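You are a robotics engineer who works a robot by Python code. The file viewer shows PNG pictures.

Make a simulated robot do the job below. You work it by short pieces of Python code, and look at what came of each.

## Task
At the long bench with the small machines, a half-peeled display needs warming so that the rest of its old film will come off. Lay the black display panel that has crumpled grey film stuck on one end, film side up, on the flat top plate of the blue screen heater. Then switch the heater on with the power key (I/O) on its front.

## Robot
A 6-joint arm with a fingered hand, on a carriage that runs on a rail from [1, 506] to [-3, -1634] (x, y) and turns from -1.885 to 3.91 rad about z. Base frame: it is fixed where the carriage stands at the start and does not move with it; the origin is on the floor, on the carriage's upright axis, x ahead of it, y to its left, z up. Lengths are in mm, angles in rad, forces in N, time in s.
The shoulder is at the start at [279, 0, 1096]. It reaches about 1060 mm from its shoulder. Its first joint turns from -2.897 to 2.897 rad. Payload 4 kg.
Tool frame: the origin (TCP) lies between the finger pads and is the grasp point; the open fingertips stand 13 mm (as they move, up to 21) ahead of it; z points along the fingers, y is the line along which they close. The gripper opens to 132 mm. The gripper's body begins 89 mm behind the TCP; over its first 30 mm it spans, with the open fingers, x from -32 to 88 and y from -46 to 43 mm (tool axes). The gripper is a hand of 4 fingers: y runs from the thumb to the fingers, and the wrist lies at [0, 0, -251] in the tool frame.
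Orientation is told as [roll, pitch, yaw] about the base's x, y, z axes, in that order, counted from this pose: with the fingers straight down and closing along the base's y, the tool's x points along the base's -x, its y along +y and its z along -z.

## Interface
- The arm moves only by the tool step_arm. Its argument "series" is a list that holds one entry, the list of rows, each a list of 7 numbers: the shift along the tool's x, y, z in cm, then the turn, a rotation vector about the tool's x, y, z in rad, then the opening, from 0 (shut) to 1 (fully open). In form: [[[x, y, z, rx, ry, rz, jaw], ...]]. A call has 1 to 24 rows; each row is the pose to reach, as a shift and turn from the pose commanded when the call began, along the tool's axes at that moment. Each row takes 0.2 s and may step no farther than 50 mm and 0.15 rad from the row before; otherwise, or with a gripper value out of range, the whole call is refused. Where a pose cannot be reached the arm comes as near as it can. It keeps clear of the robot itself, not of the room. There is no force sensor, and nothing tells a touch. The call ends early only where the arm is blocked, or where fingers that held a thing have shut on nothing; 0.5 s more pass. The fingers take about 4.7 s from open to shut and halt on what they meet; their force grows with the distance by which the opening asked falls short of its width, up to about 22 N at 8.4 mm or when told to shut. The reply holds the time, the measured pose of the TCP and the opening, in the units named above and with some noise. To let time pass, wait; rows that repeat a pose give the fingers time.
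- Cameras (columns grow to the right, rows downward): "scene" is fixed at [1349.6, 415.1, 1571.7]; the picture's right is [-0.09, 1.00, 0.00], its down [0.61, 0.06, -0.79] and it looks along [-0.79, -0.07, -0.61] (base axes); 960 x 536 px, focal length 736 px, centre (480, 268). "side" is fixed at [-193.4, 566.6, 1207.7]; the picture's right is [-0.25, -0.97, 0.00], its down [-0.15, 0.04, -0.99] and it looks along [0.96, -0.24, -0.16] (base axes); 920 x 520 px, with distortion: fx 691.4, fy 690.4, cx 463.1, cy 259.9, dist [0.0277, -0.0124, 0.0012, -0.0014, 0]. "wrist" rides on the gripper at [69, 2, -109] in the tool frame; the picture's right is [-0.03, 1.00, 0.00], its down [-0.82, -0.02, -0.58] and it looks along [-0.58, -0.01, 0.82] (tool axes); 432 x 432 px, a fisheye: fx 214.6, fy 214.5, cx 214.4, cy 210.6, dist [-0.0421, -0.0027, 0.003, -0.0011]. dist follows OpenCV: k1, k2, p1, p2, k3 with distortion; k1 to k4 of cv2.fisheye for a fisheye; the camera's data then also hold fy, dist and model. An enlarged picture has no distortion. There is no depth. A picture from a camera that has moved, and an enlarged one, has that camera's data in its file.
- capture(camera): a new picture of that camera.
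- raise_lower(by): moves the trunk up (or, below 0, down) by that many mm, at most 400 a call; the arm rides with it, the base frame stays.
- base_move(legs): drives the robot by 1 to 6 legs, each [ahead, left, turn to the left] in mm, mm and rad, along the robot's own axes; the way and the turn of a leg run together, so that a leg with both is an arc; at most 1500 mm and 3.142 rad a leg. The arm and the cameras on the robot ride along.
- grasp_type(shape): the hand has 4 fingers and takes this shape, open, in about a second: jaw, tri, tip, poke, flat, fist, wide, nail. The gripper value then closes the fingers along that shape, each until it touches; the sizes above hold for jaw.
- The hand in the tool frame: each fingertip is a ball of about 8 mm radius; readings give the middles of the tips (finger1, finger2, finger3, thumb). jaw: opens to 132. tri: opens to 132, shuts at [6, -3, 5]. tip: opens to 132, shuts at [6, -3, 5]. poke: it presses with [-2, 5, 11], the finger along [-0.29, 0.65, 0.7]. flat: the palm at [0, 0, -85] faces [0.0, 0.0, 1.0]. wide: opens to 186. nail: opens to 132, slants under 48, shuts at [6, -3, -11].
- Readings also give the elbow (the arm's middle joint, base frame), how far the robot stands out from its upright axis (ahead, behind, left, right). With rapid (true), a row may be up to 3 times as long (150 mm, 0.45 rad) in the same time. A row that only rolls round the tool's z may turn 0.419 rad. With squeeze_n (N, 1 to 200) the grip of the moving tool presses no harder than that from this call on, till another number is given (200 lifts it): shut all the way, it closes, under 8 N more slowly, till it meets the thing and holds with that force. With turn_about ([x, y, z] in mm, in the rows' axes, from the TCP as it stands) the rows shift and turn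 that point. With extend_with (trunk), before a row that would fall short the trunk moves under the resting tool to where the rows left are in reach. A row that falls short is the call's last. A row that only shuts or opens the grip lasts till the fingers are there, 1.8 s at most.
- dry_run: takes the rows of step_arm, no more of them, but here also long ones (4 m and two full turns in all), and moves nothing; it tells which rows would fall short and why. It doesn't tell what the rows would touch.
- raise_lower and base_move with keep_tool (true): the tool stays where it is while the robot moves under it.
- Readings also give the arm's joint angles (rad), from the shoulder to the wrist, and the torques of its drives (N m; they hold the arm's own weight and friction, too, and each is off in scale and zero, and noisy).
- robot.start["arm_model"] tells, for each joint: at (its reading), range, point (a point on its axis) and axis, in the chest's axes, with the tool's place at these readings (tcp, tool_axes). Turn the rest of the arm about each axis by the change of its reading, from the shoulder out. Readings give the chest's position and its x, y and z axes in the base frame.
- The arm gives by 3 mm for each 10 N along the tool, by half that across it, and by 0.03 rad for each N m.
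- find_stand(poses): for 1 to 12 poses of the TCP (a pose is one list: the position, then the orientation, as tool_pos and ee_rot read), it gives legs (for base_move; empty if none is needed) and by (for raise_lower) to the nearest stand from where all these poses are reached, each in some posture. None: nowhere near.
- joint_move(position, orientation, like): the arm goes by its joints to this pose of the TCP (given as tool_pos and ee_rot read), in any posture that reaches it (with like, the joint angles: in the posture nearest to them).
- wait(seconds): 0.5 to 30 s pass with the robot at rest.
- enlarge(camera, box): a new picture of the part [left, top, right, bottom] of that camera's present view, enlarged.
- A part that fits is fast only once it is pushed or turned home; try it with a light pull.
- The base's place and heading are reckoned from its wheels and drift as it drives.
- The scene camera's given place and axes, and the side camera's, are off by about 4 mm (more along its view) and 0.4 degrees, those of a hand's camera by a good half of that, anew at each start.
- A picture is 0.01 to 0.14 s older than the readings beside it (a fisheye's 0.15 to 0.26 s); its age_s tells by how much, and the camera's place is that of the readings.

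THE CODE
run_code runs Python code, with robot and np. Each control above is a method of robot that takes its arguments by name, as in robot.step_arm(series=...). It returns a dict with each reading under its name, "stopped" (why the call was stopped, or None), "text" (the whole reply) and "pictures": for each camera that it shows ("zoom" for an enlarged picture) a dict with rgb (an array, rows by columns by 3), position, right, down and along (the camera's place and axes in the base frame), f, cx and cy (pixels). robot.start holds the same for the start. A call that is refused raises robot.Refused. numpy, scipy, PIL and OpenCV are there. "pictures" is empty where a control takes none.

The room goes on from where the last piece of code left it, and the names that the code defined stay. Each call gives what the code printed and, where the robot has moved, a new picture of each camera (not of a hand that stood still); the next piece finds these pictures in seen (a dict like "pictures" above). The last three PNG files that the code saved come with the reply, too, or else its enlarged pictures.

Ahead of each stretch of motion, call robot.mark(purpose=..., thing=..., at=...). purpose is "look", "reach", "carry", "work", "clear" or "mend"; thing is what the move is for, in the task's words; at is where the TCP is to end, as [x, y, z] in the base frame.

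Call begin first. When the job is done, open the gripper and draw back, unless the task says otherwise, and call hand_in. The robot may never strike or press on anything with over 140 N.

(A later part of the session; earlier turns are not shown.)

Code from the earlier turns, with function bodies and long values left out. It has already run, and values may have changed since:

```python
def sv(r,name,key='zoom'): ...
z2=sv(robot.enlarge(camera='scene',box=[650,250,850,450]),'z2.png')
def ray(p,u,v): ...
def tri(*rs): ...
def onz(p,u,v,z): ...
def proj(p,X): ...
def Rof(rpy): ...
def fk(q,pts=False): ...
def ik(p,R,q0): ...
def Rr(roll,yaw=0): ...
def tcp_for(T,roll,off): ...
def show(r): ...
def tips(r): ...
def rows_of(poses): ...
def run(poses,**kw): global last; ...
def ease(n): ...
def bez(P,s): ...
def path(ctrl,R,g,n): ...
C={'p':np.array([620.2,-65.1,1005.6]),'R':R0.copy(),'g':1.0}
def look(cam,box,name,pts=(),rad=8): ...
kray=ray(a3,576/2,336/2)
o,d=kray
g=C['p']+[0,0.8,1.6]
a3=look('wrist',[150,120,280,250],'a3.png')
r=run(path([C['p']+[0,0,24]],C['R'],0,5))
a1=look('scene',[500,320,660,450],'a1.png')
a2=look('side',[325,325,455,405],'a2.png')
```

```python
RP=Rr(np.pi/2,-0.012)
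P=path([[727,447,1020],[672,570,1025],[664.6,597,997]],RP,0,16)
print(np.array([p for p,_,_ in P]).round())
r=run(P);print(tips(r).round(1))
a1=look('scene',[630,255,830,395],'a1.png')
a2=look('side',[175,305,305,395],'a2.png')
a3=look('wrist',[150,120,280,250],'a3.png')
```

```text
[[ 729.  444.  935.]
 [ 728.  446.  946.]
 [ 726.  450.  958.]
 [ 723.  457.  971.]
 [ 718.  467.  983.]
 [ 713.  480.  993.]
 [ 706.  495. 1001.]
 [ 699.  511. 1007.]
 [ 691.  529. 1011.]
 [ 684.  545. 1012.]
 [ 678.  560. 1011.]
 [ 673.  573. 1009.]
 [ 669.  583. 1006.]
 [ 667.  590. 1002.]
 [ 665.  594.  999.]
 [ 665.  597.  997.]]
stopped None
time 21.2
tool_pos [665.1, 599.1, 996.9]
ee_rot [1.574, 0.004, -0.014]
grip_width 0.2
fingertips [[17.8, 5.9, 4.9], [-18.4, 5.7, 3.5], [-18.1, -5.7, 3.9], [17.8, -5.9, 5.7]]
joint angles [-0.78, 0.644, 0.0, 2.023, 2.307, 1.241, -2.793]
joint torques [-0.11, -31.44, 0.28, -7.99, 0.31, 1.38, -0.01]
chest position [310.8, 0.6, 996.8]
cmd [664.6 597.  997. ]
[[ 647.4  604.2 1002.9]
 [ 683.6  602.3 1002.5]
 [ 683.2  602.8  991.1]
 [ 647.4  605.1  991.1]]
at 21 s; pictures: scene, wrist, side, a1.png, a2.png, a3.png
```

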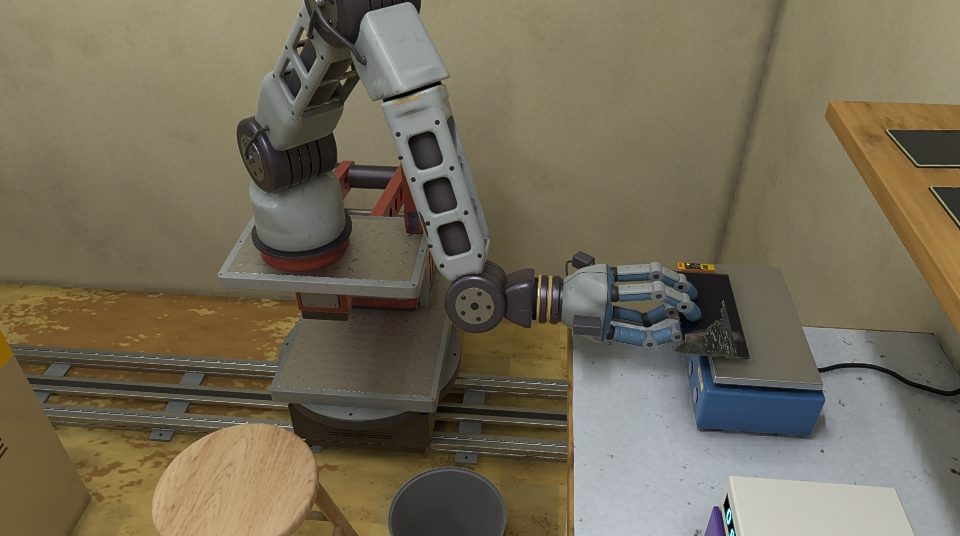

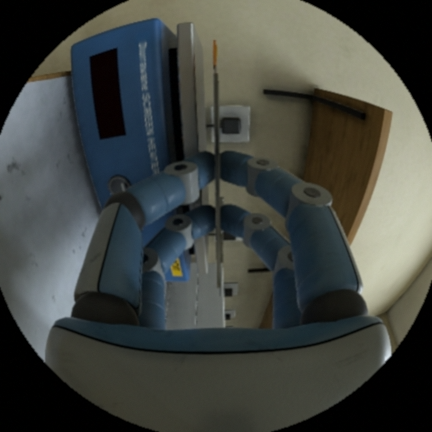

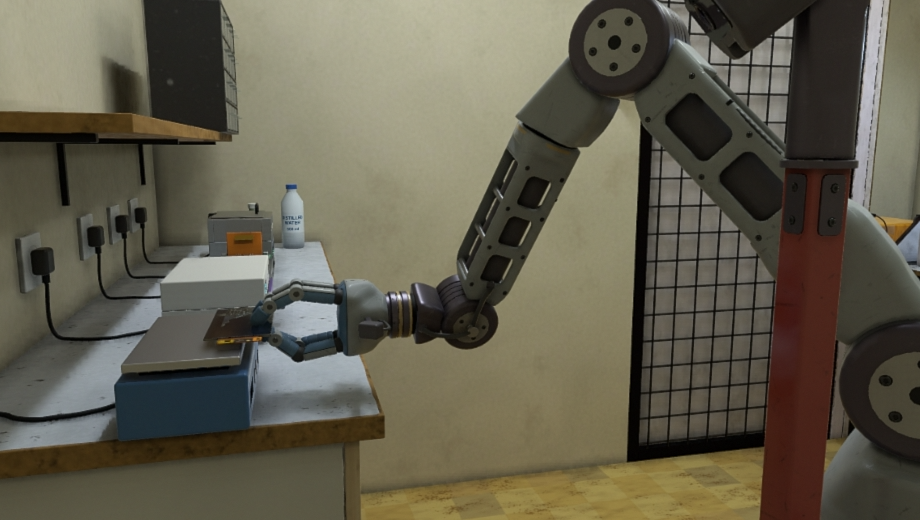

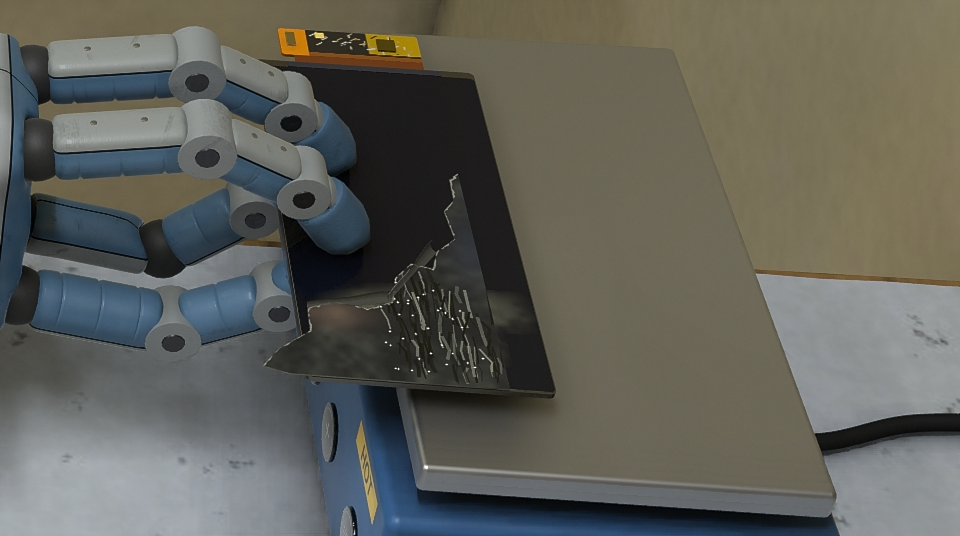

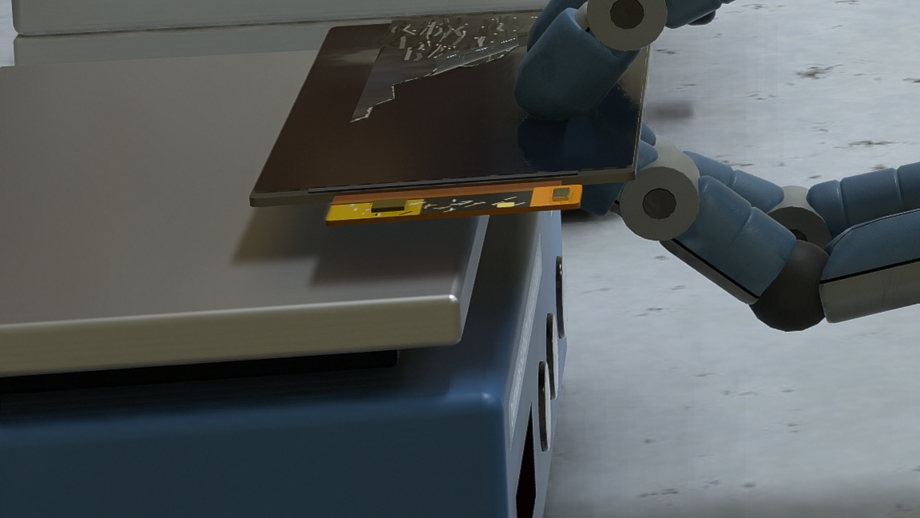

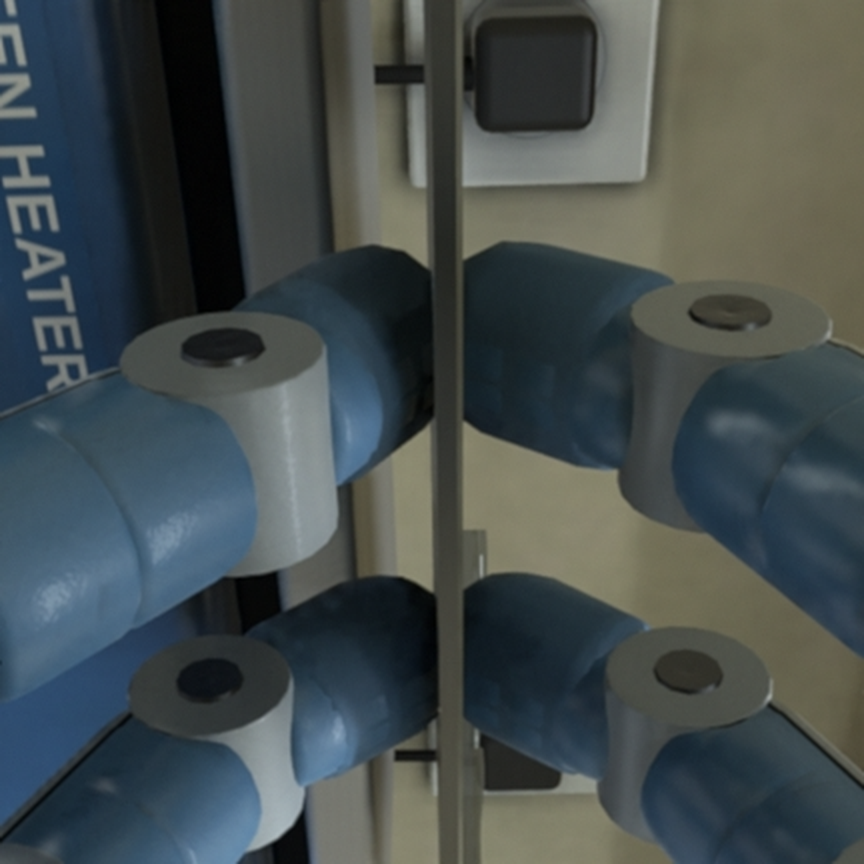

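```python
print('(-x,+y)',tri(ray(a1,472,74),ray(a2,251,194)))
print('(+x,+y)',tri(ray(a1,554,392),ray(a2,332,28)))
print('conn',tri(ray(a1,290,39),ray(a2,561,192)))
print('(-x,-y)',onz(a2,635,169,999))
print('near edge',onz(a1,297,325,1000),onz(a1,279,220,1000))
print('tip ends',onz(a1,356,152,1006),onz(a1,370,230,1006))
print('plate corner',tri(ray(z2,323,36),ray(a2,455,297)),onz(a1,425,468,988.4),onz(a1,411,392,988.2), 'bottom',onz(a1,418,488,979))
o,d=ray(a2,461,320);print('face',o+d*(564-o[0])/d[0])
```

```text
(-x,+y) (array([599.7, 660.1, 999.6]), [1.6, 1.6])
(+x,+y) (array([746.8, 658.2, 999. ]), [1.5, 1.5])
conn (array([586.8, 602.5, 999.8]), [1.1, 1.1])
(-x,-y) [604.9 590.  999. ]
near edge [ 727.   586.4 1000. ] [ 680.2  586.7 1000. ]
tip ends [ 652.4  612.7 1006. ] [ 689.3  611.8 1006. ]
plate corner (array([564.4, 621.5, 986.8]), [1.0, 1.0]) [770.7 618.7 988.4] [739.9 619.5 988.2] bottom [769.5 618.7 979. ]
face [564.        621.51413   982.6471813]
at 21 s; pictures: none, as the robot has not moved
```

```python
robot.mark(purpose='carry',thing='black display panel with grey film',at=[664.6,602,987.6])
r=run(path([[664.6,602,994],[664.6,602,987.6]],RP,0,5));print(tips(r).round(1))
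a1=look('scene',[630,255,830,395],'a1.png')
a2=look('side',[175,305,305,395],'a2.png')
a3=look('wrist',[150,40,280,200],'a3.png')
```

```text
stopped None
time 22.5
tool_pos [665.7, 603.1, 986.6]
ee_rot [1.574, 0.002, -0.014]
grip_width 0.2
fingertips [[17.8, 5.9, 4.9], [-18.4, 5.7, 3.5], [-18.1, -5.7, 3.9], [17.8, -5.9, 5.7]]
joint angles [-0.785, 0.667, 0.0, 2.011, 2.316, 1.248, -2.805]
joint torques [0.3, -31.19, 0.22, -7.43, 0.28, 1.25, 0.01]
chest position [310.7, 0.6, 996.8]
cmd [664.6 602.  987.6]
[[648.  608.2 992.6]
 [684.2 606.3 992.3]
 [683.8 606.8 980.9]
 [648.  609.1 980.8]]
at 23 s; pictures: scene, wrist, side, a1.png, a2.png, a3.png
```

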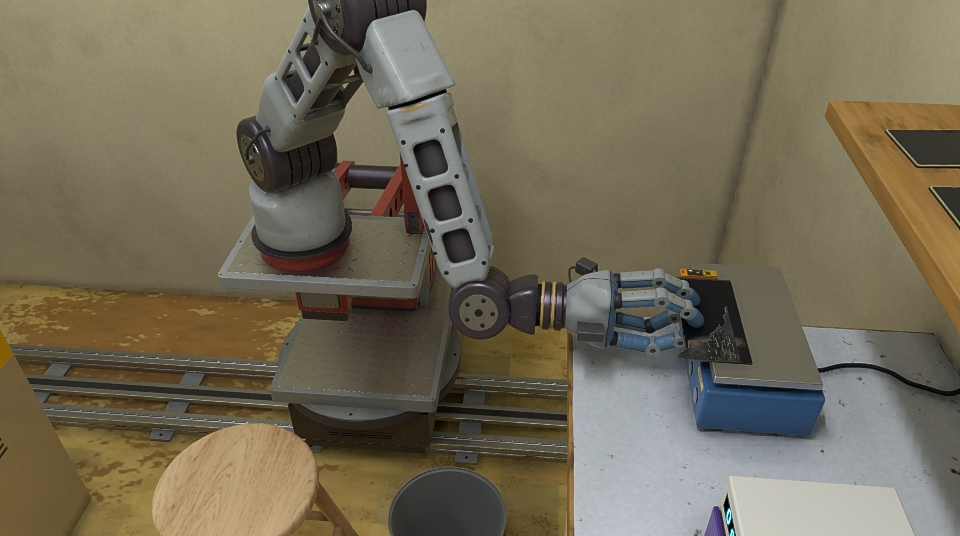

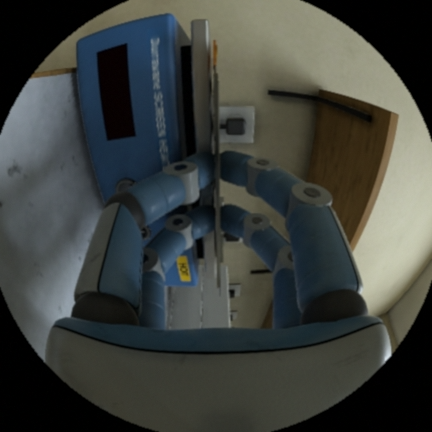

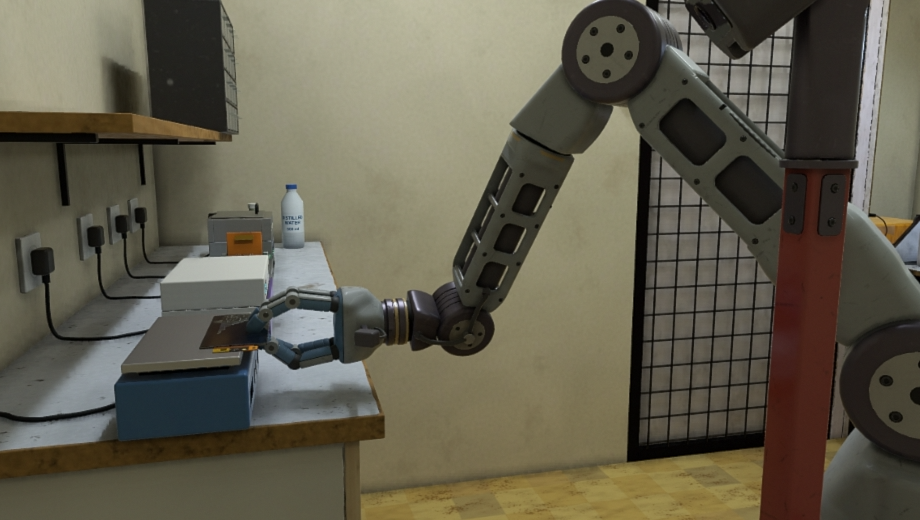

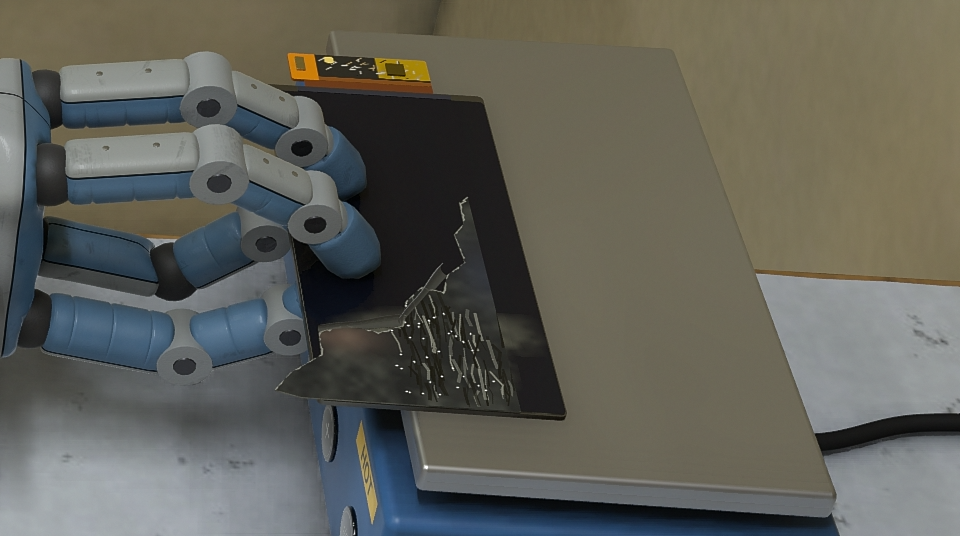

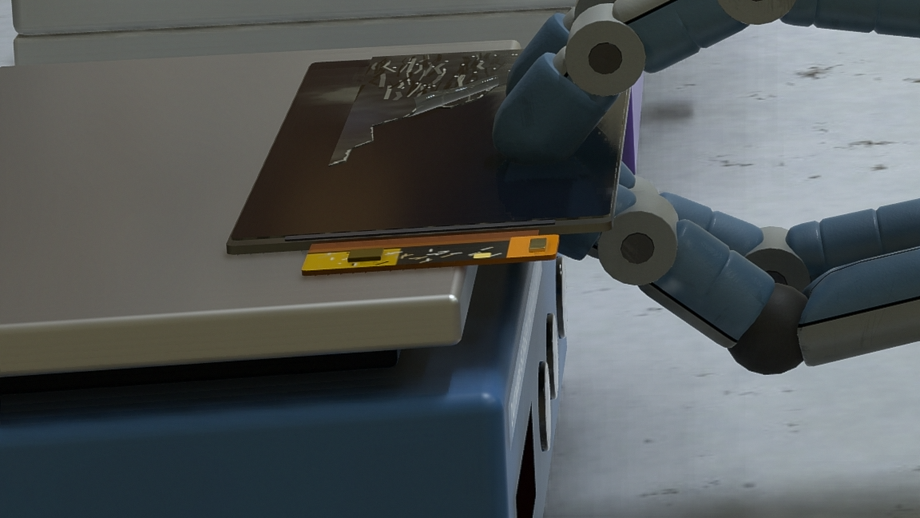

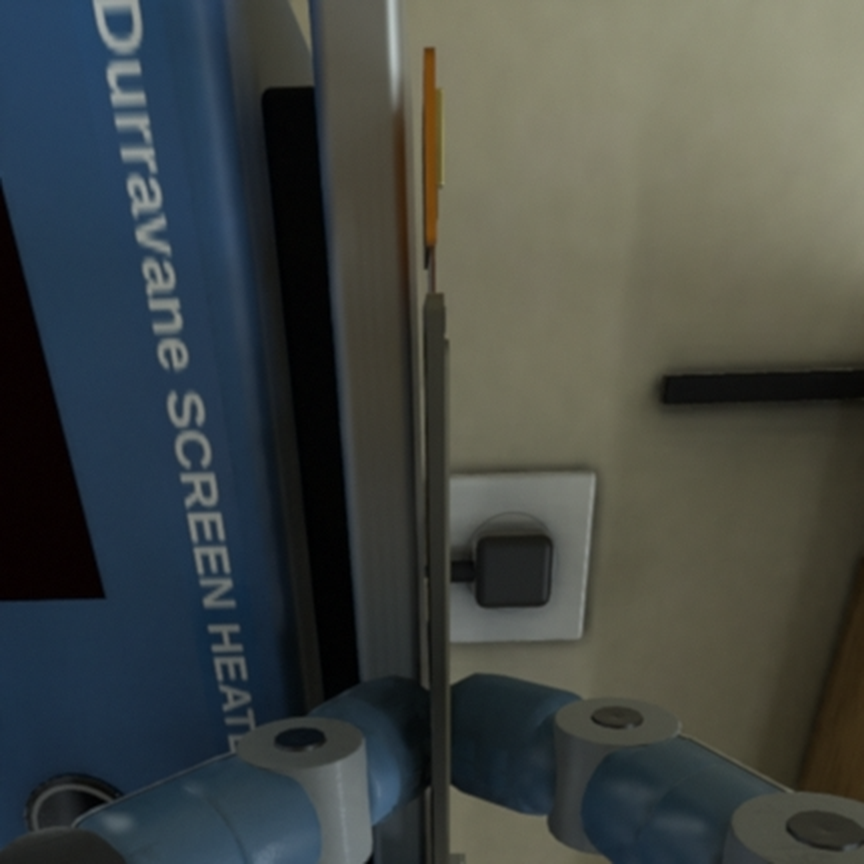

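```python
g=np.array([664.6,603.6,986.9])
robot.mark(purpose='clear',thing='black display panel with grey film',at=[664.6,603.6,986.9])
r=run([(g,RP,0),(g,RP,14/132)]);print(tips(r).round(1))
a1=look('scene',[630,255,830,395],'a1.png')
a2=look('side',[175,305,305,395],'a2.png')
a3=look('wrist',[150,120,280,250],'a3.png')
```

```text
stopped None
time 24.2
tool_pos [665.7, 604.4, 989.2]
ee_rot [1.577, 0.003, -0.013]
grip_width 15.9
fingertips [[18.0, 14.8, 5.8], [-17.7, 14.9, 4.8], [-18.0, -12.9, 4.0], [17.8, -13.8, 4.2]]
joint angles [-0.787, 0.667, 0.0, 2.007, 2.318, 1.248, -2.801]
joint torques [0.25, -26.73, 0.31, -5.22, -0.09, -0.14, -0.05]
chest position [310.6, 0.4, 996.9]
cmd [664.6 603.6 986.9]
[[ 647.8  610.3 1004.1]
 [ 683.5  608.9 1004.1]
 [ 683.7  608.2  976.3]
 [ 647.9  608.9  975.5]]
at 24 s; pictures: scene, wrist, side, a1.png, a2.png, a3.png
```

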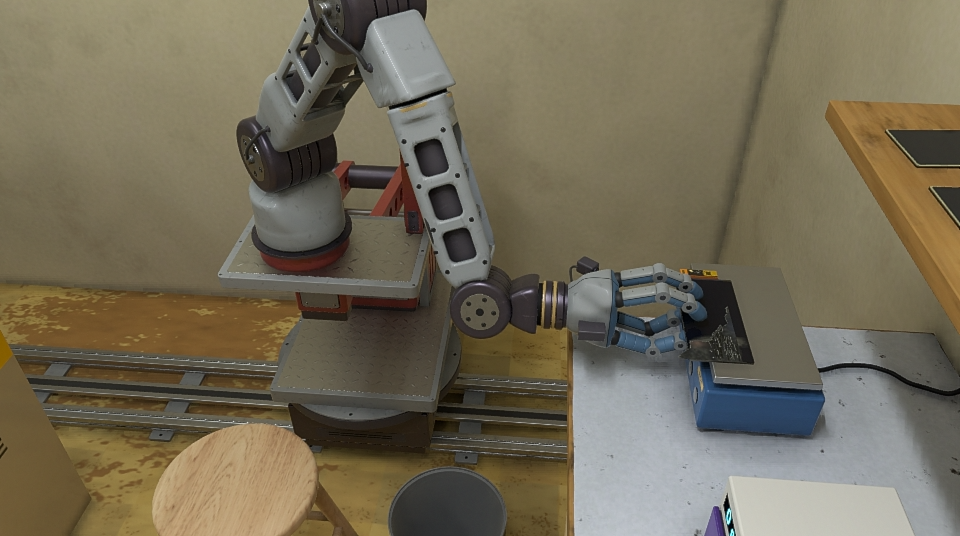

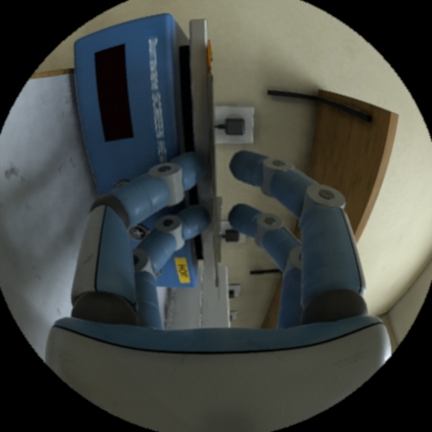

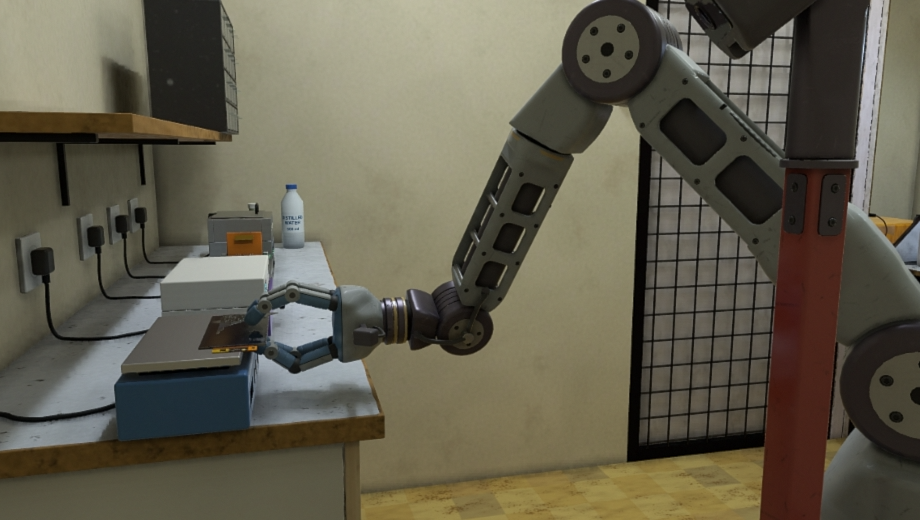

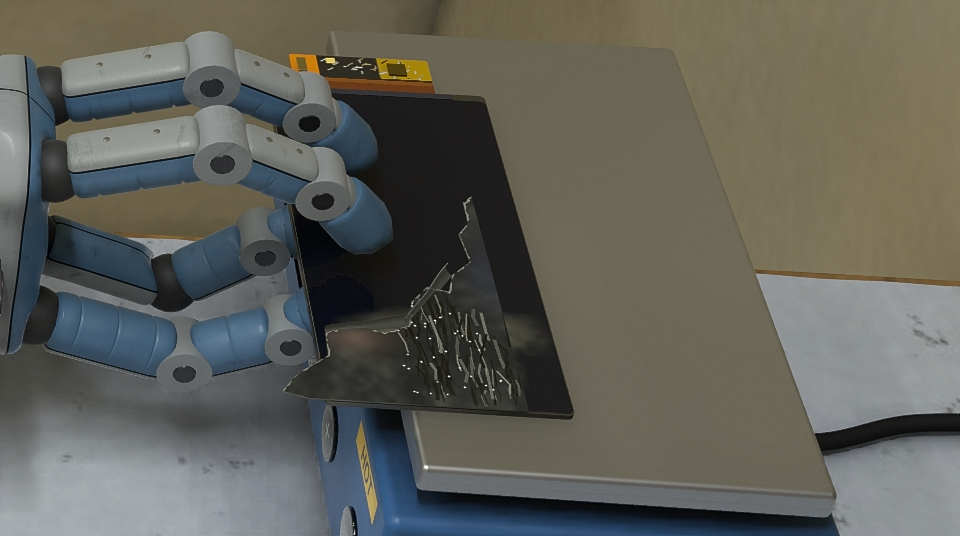

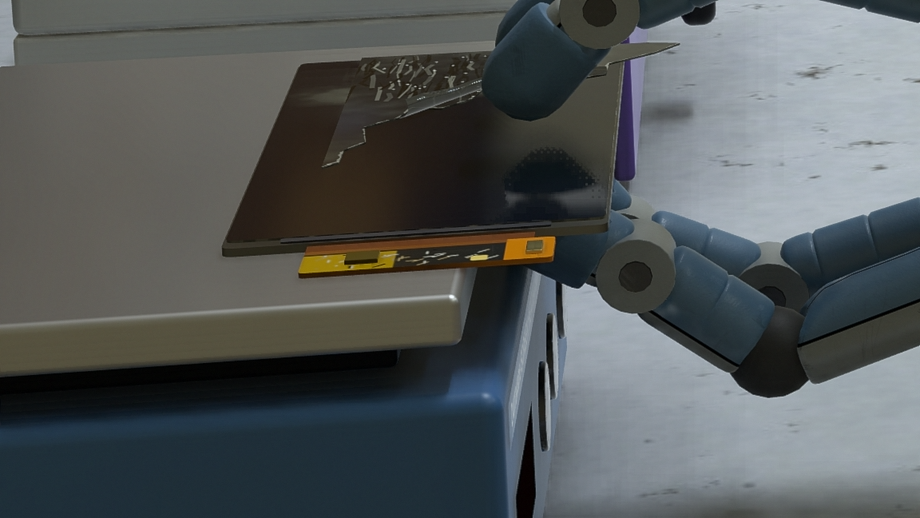

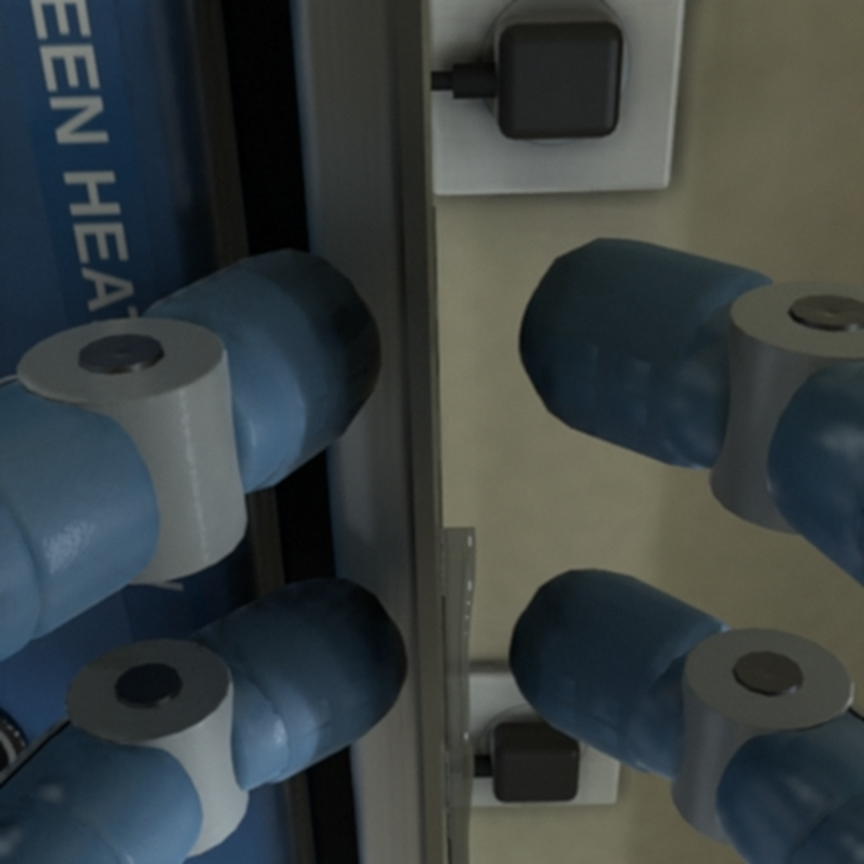

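```python
print('near edge',onz(a1,315,345,990.3),onz(a1,293,215,990.2),'far',onz(a1,483,98,989.5),onz(a1,572,413,990.3))
RU=0.70;YW=-0.012
p0=C['p'].copy()
P=[(p0+[0,-5,1],RP,14/132),(p0+[0,-14,1],RP,14/132),(p0+[0,-24,1],RP,18/132)]
T0=P[-1][0]+RP@[0,9+8,5];n=11
for i,s in enumerate(ease(n)):
    t=(i+1)/n;w=18+(60-18)*t;R=Rr(np.pi/2+(RU-np.pi/2)*s,YW)
    T=bez([T0,[665,562,1004],[666,576,995]],t)
    P.append((T-R@[0,w/2+8,5],R,w/132))
robot.mark(purpose='reach',thing='black display panel with grey film',at=[float(v) for v in P[-1][0]])
d=robot.dry_run(series=[rows_of(P)])['text'];print(d)
if d.startswith('every row'):
    r=run(P);print(tips(r).round(1))
    a1=look('scene',[630,255,830,395],'a1.png')
    a2=look('side',[205,305,335,395],'a2.png')
    a3=look('wrist',[200,100,350,250],'a3.png')
```

```text
near edge [724.7 593.5 990.3] [665.9 594.3 990.2] far [600.  664.1 989.5] [746.6 663.7 990.3]
every row is in reach
fingertips at the last pose, as now bent (base frame): [[648.0, 561.0, 979.0], [684.0, 560.0, 979.0], [684.0, 538.0, 962.0], [648.0, 538.0, 961.0]]
stopped None
time 27.5
tool_pos [666.1, 545.3, 972.9]
ee_rot [0.706, 0.0, -0.012]
grip_width 59.2
fingertips [[17.9, 37.0, 4.6], [-17.7, 36.7, 4.9], [-18.1, -37.1, 5.5], [17.1, -38.6, 4.8]]
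joint angles [-0.826, 0.405, 0.0, 1.847, 0.979, 0.548, -1.504]
joint torques [-0.23, -27.84, 0.23, -10.43, 0.27, -0.08, -0.03]
chest position [310.7, 0.6, 996.8]
cmd [665.6 543.7 974.3]
[[648.6 576.7 993.4]
 [684.2 576.2 993. ]
 [683.9 520.4 944.6]
 [648.7 519.2 944.2]]
at 27 s; pictures: scene, wrist, side, a1.png, a2.png, a3.png
```

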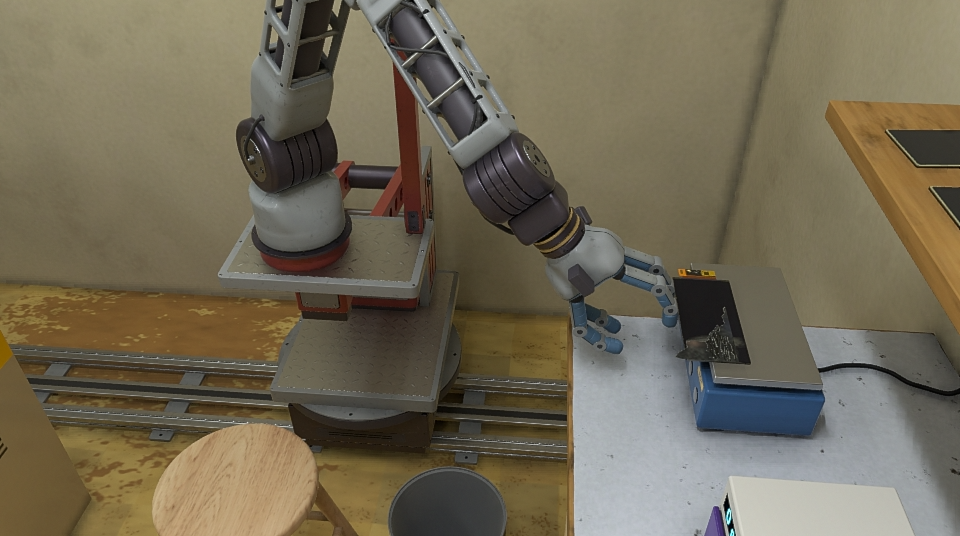

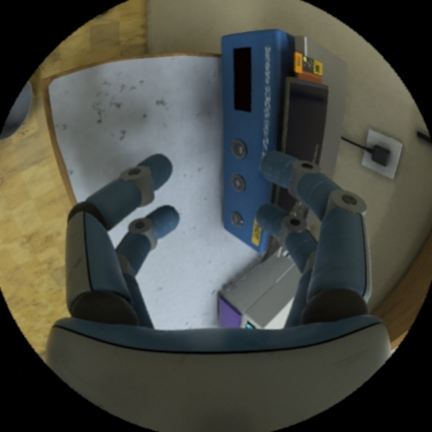

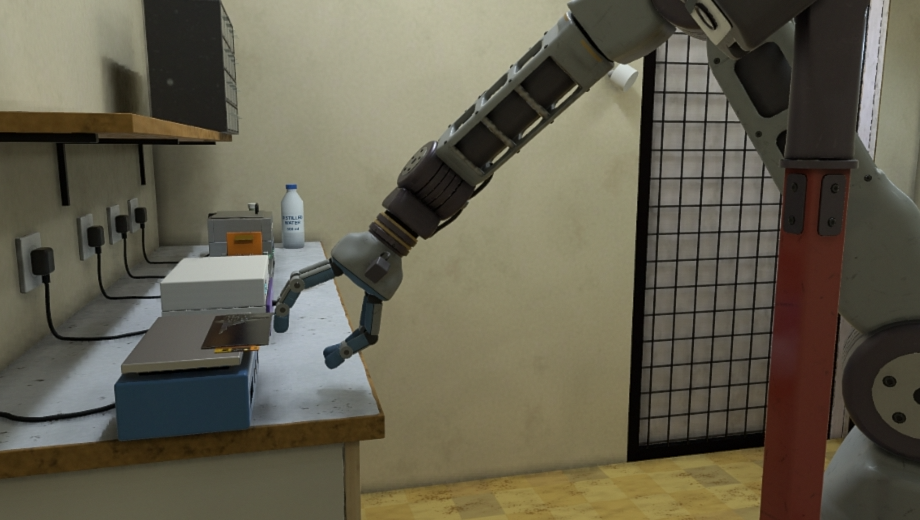

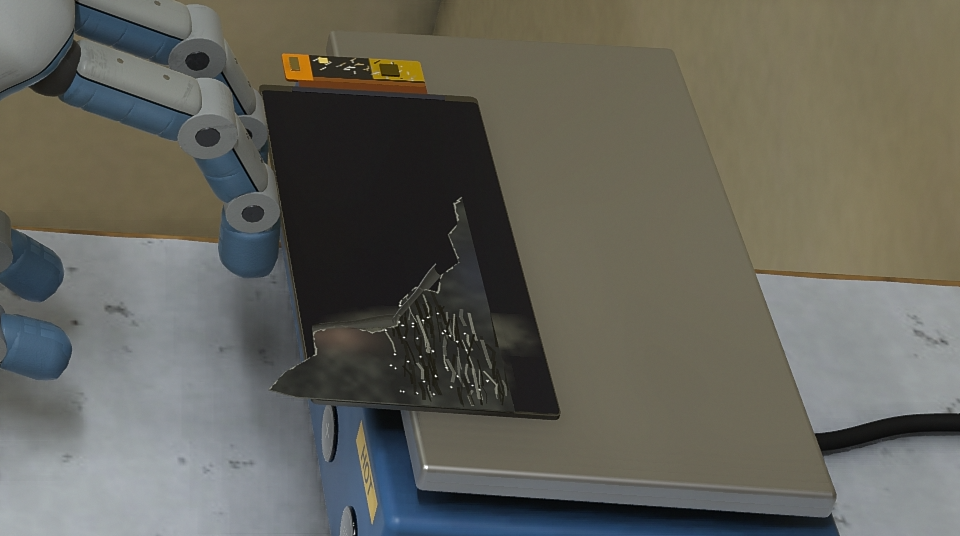

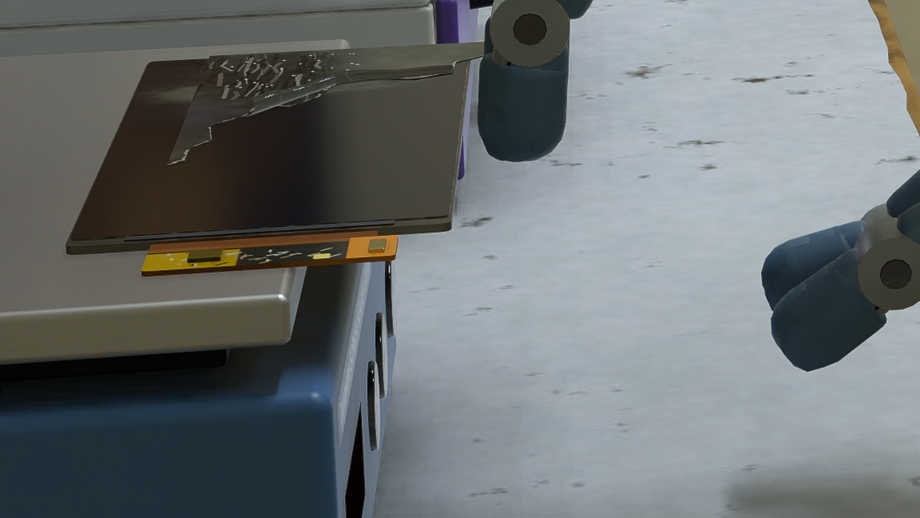

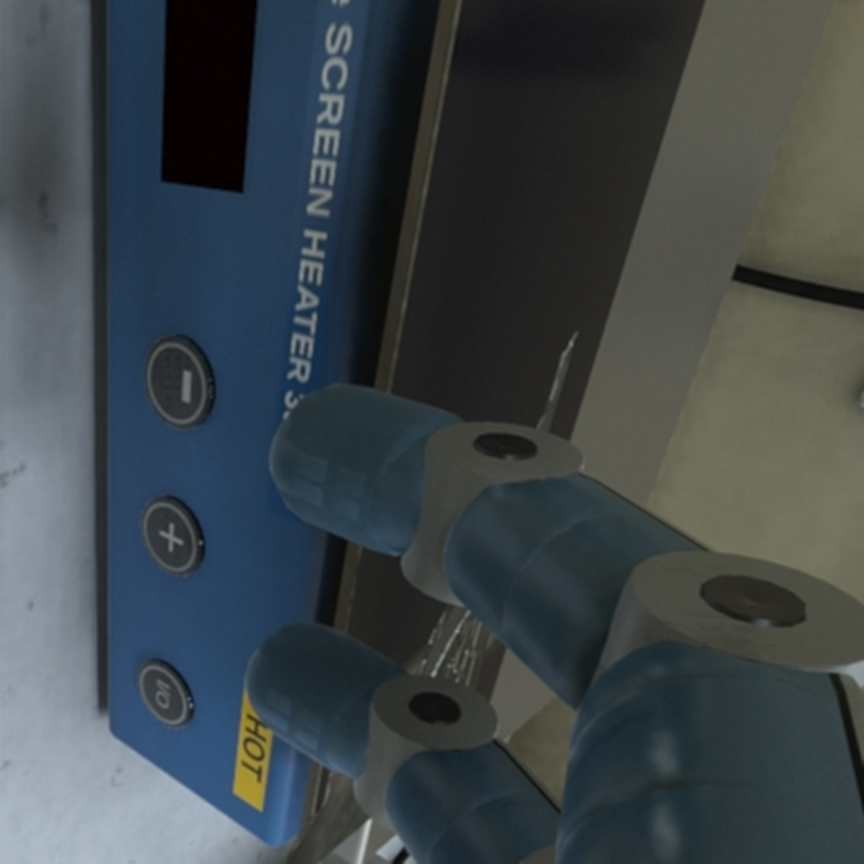

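```python
def onx(p,u,v,x):
    o,d=ray(p,u,v);return (o+d*(x-o[0])/d[0]).round(1)
print('tip bottom',onx(a2,521,161,650),'front',onx(a2,478,120,653))
print('panel corner bottom',tri(ray(a1,260,88),ray(a2,451,220)),onx(a2,451,231,601),onx(a2,67,254,600.5))
print('near edge',onz(a1,302,345,990.3),onz(a1,262,100,989.5))
print('scene tip',onz(a1,250,250,995))
```

```text
tip bottom [650.  579.8 988.1] front [653.  588.2 996.8]
panel corner bottom (array([601.2, 592.2, 989.5]), [0.7, 0.7]) [601.  593.  987.5] [600.5 664.7 988.1]
near edge [725.1 589.7 990.3] [607.7 591.5 989.5]
scene tip [689.2 577.7 995. ]
at 27 s; pictures: none, as the robot has not moved
```

```python
p0=C['p'].copy();R=C['R'];g=C['g']
P=[(p0+[0,y,z],R,g) for y,z in [(1,-3),(3,-4.5),(8,-4.5),(14,-4.5),(20,-4.5),(25,-4.2),(29,-3.3),(32.5,-2),(36,-1),(40,-1),(45,-1.3),(50,-1.3),(54,-1.3),(57,-1.3)]]
robot.mark(purpose='work',thing='black display panel with grey film',at=[float(v) for v in P[-1][0]])
r=run(P);print(tips(r).round(1))
a1=look('scene',[630,255,830,395],'a1.png')
a2=look('side',[150,295,310,395],'a2.png')
a3=look('wrist',[200,100,350,250],'a3.png')
```

```text
stopped None
time 30.8
tool_pos [666.3, 600.0, 970.7]
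ee_rot [0.704, -0.002, -0.01]
grip_width 59.4
fingertips [[17.4, 36.9, 6.2], [-17.4, 37.4, 6.0], [-18.1, -37.6, 5.5], [17.1, -38.6, 4.8]]
joint angles [-0.89, 0.49, 0.0, 1.709, 0.901, 0.538, -1.368]
joint torques [-3.72, -31.59, 0.29, -13.65, 0.86, -0.32, 0.01]
chest position [310.8, 0.5, 996.8]
cmd [665.6 600.7 973. ]
[[649.2 632.3 989.8]
 [684.  632.2 990.4]
 [684.2 574.7 942.2]
 [649.  573.9 942. ]]
at 31 s; pictures: scene, wrist, side, a1.png, a2.png, a3.png
```

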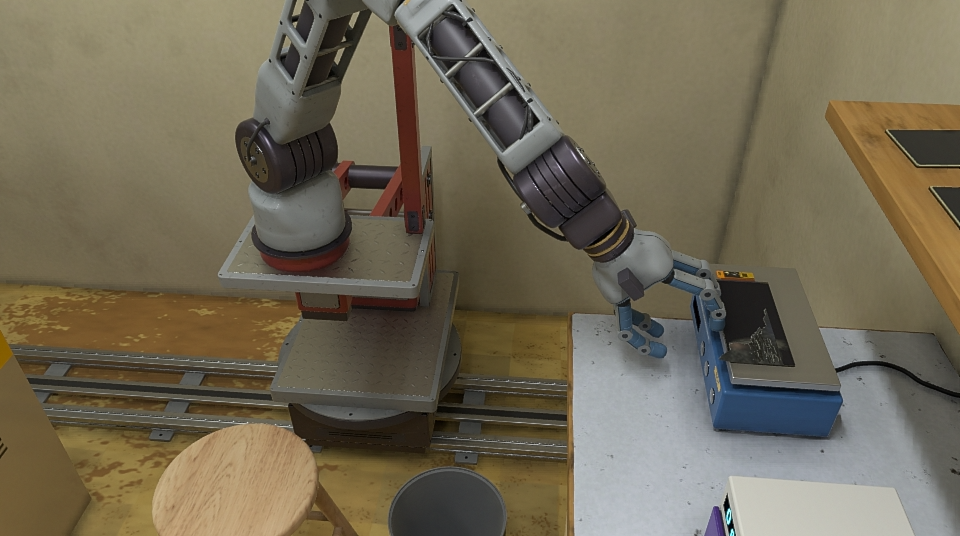

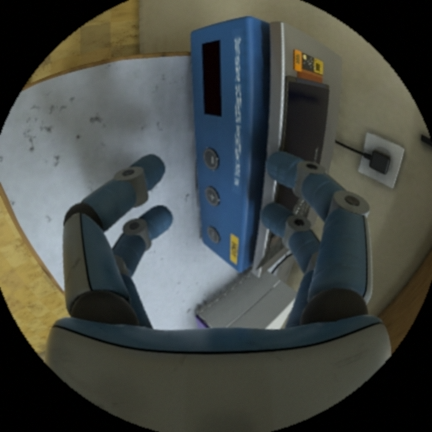

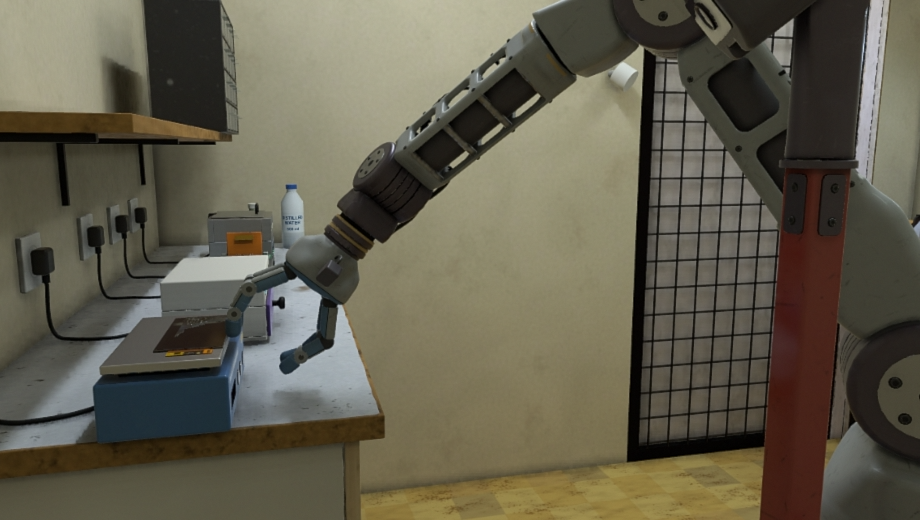

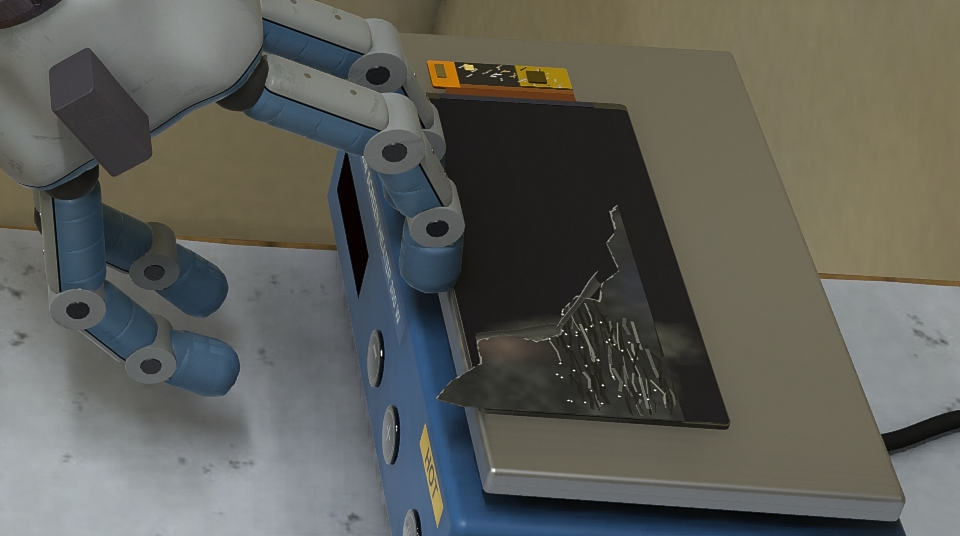

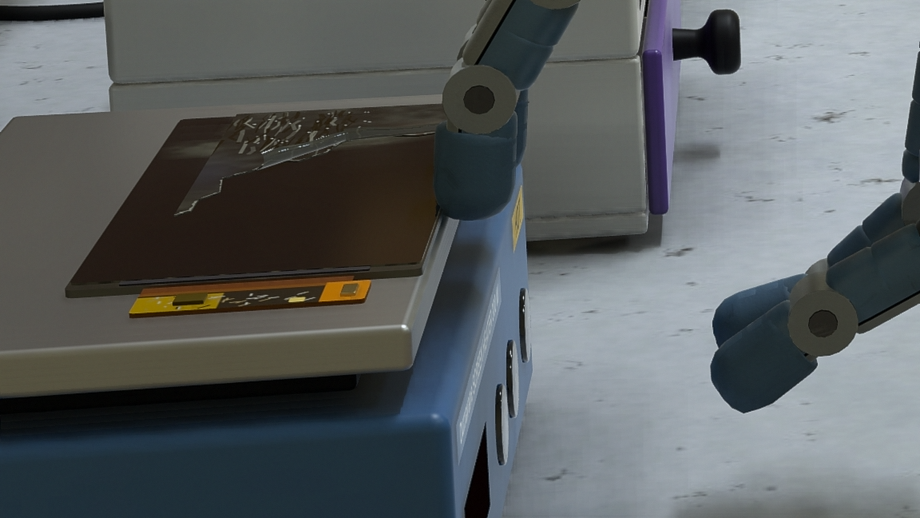

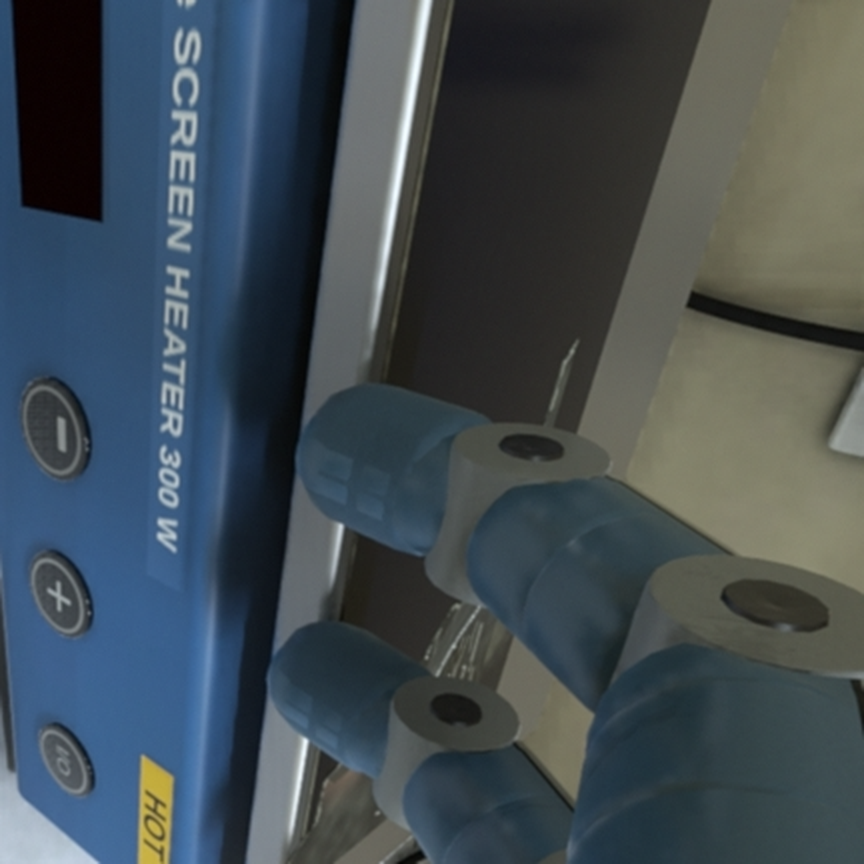

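```python
print('plate +x-y',onz(a1,492,471,988.4),'+x+y',onz(a1,903,496,988.4),'-x+y',onz(a1,730,52,987.2),'-x-y',onx(a2,404,327,564.4))
print('panel',tri(ray(a1,625,105),ray(a2,67,286)),tri(ray(a1,728,423),ray(a2,180,120)),tri(ray(a1,427,94),ray(a2,422,265)),onz(a1,466,350,990.3))
print('tip bottom',onx(a2,472,220,650),'front',onx(a2,434,175,653))
```

```text
plate +x-y [770.1 637.3 988.4] +x+y [769.4 750.3 988.4] -x+y [564.2 752.5 987.2] -x-y [564.4 642.7 986.9]
panel (array([599.1, 711.5, 990. ]), [1.7, 1.7]) (array([746. , 709.5, 990.7]), [1.9, 1.9]) (array([601.5, 643.7, 990.4]), [1.9, 1.9]) [722.8 637.7 990.3]
tip bottom [650.  635.1 986.3] front [653.  643.1 996.7]
at 31 s; pictures: none, as the robot has not moved
```

```python
p0=C['p'].copy();R=C['R'];g=C['g']
P=[(p0+[0,y,z],R,g) for y,z in [(-3,0.8),(-3,1.7)]]
robot.mark(purpose='mend',thing='black display panel with grey film',at=[float(v) for v in P[-1][0]])
r=run(P);print(tips(r).round(1))
a2=look('side',[190,310,280,370],'a2.png')
a3=look('wrist',[230,130,320,250],'a3.png')
```

```text
stopped None
time 31.7
tool_pos [667.2, 599.8, 972.9]
ee_rot [0.704, 0.0, -0.012]
grip_width 61.6
fingertips [[17.8, 40.1, 5.6], [-18.1, 39.8, 6.5], [-18.1, -37.6, 5.5], [17.1, -38.6, 4.8]]
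joint angles [-0.888, 0.489, 0.0, 1.705, 0.895, 0.541, -1.361]
joint torques [0.2, -30.39, 0.32, -10.29, 0.27, -0.19, 0.0]
chest position [310.7, 0.7, 996.8]
cmd [665.6 597.7 974.7]
[[649.8 634.2 994.6]
 [685.7 634.1 993.7]
 [685.  574.5 944.4]
 [649.8 573.7 944.3]]
at 32 s; pictures: scene, wrist, side, a2.png, a3.png
```

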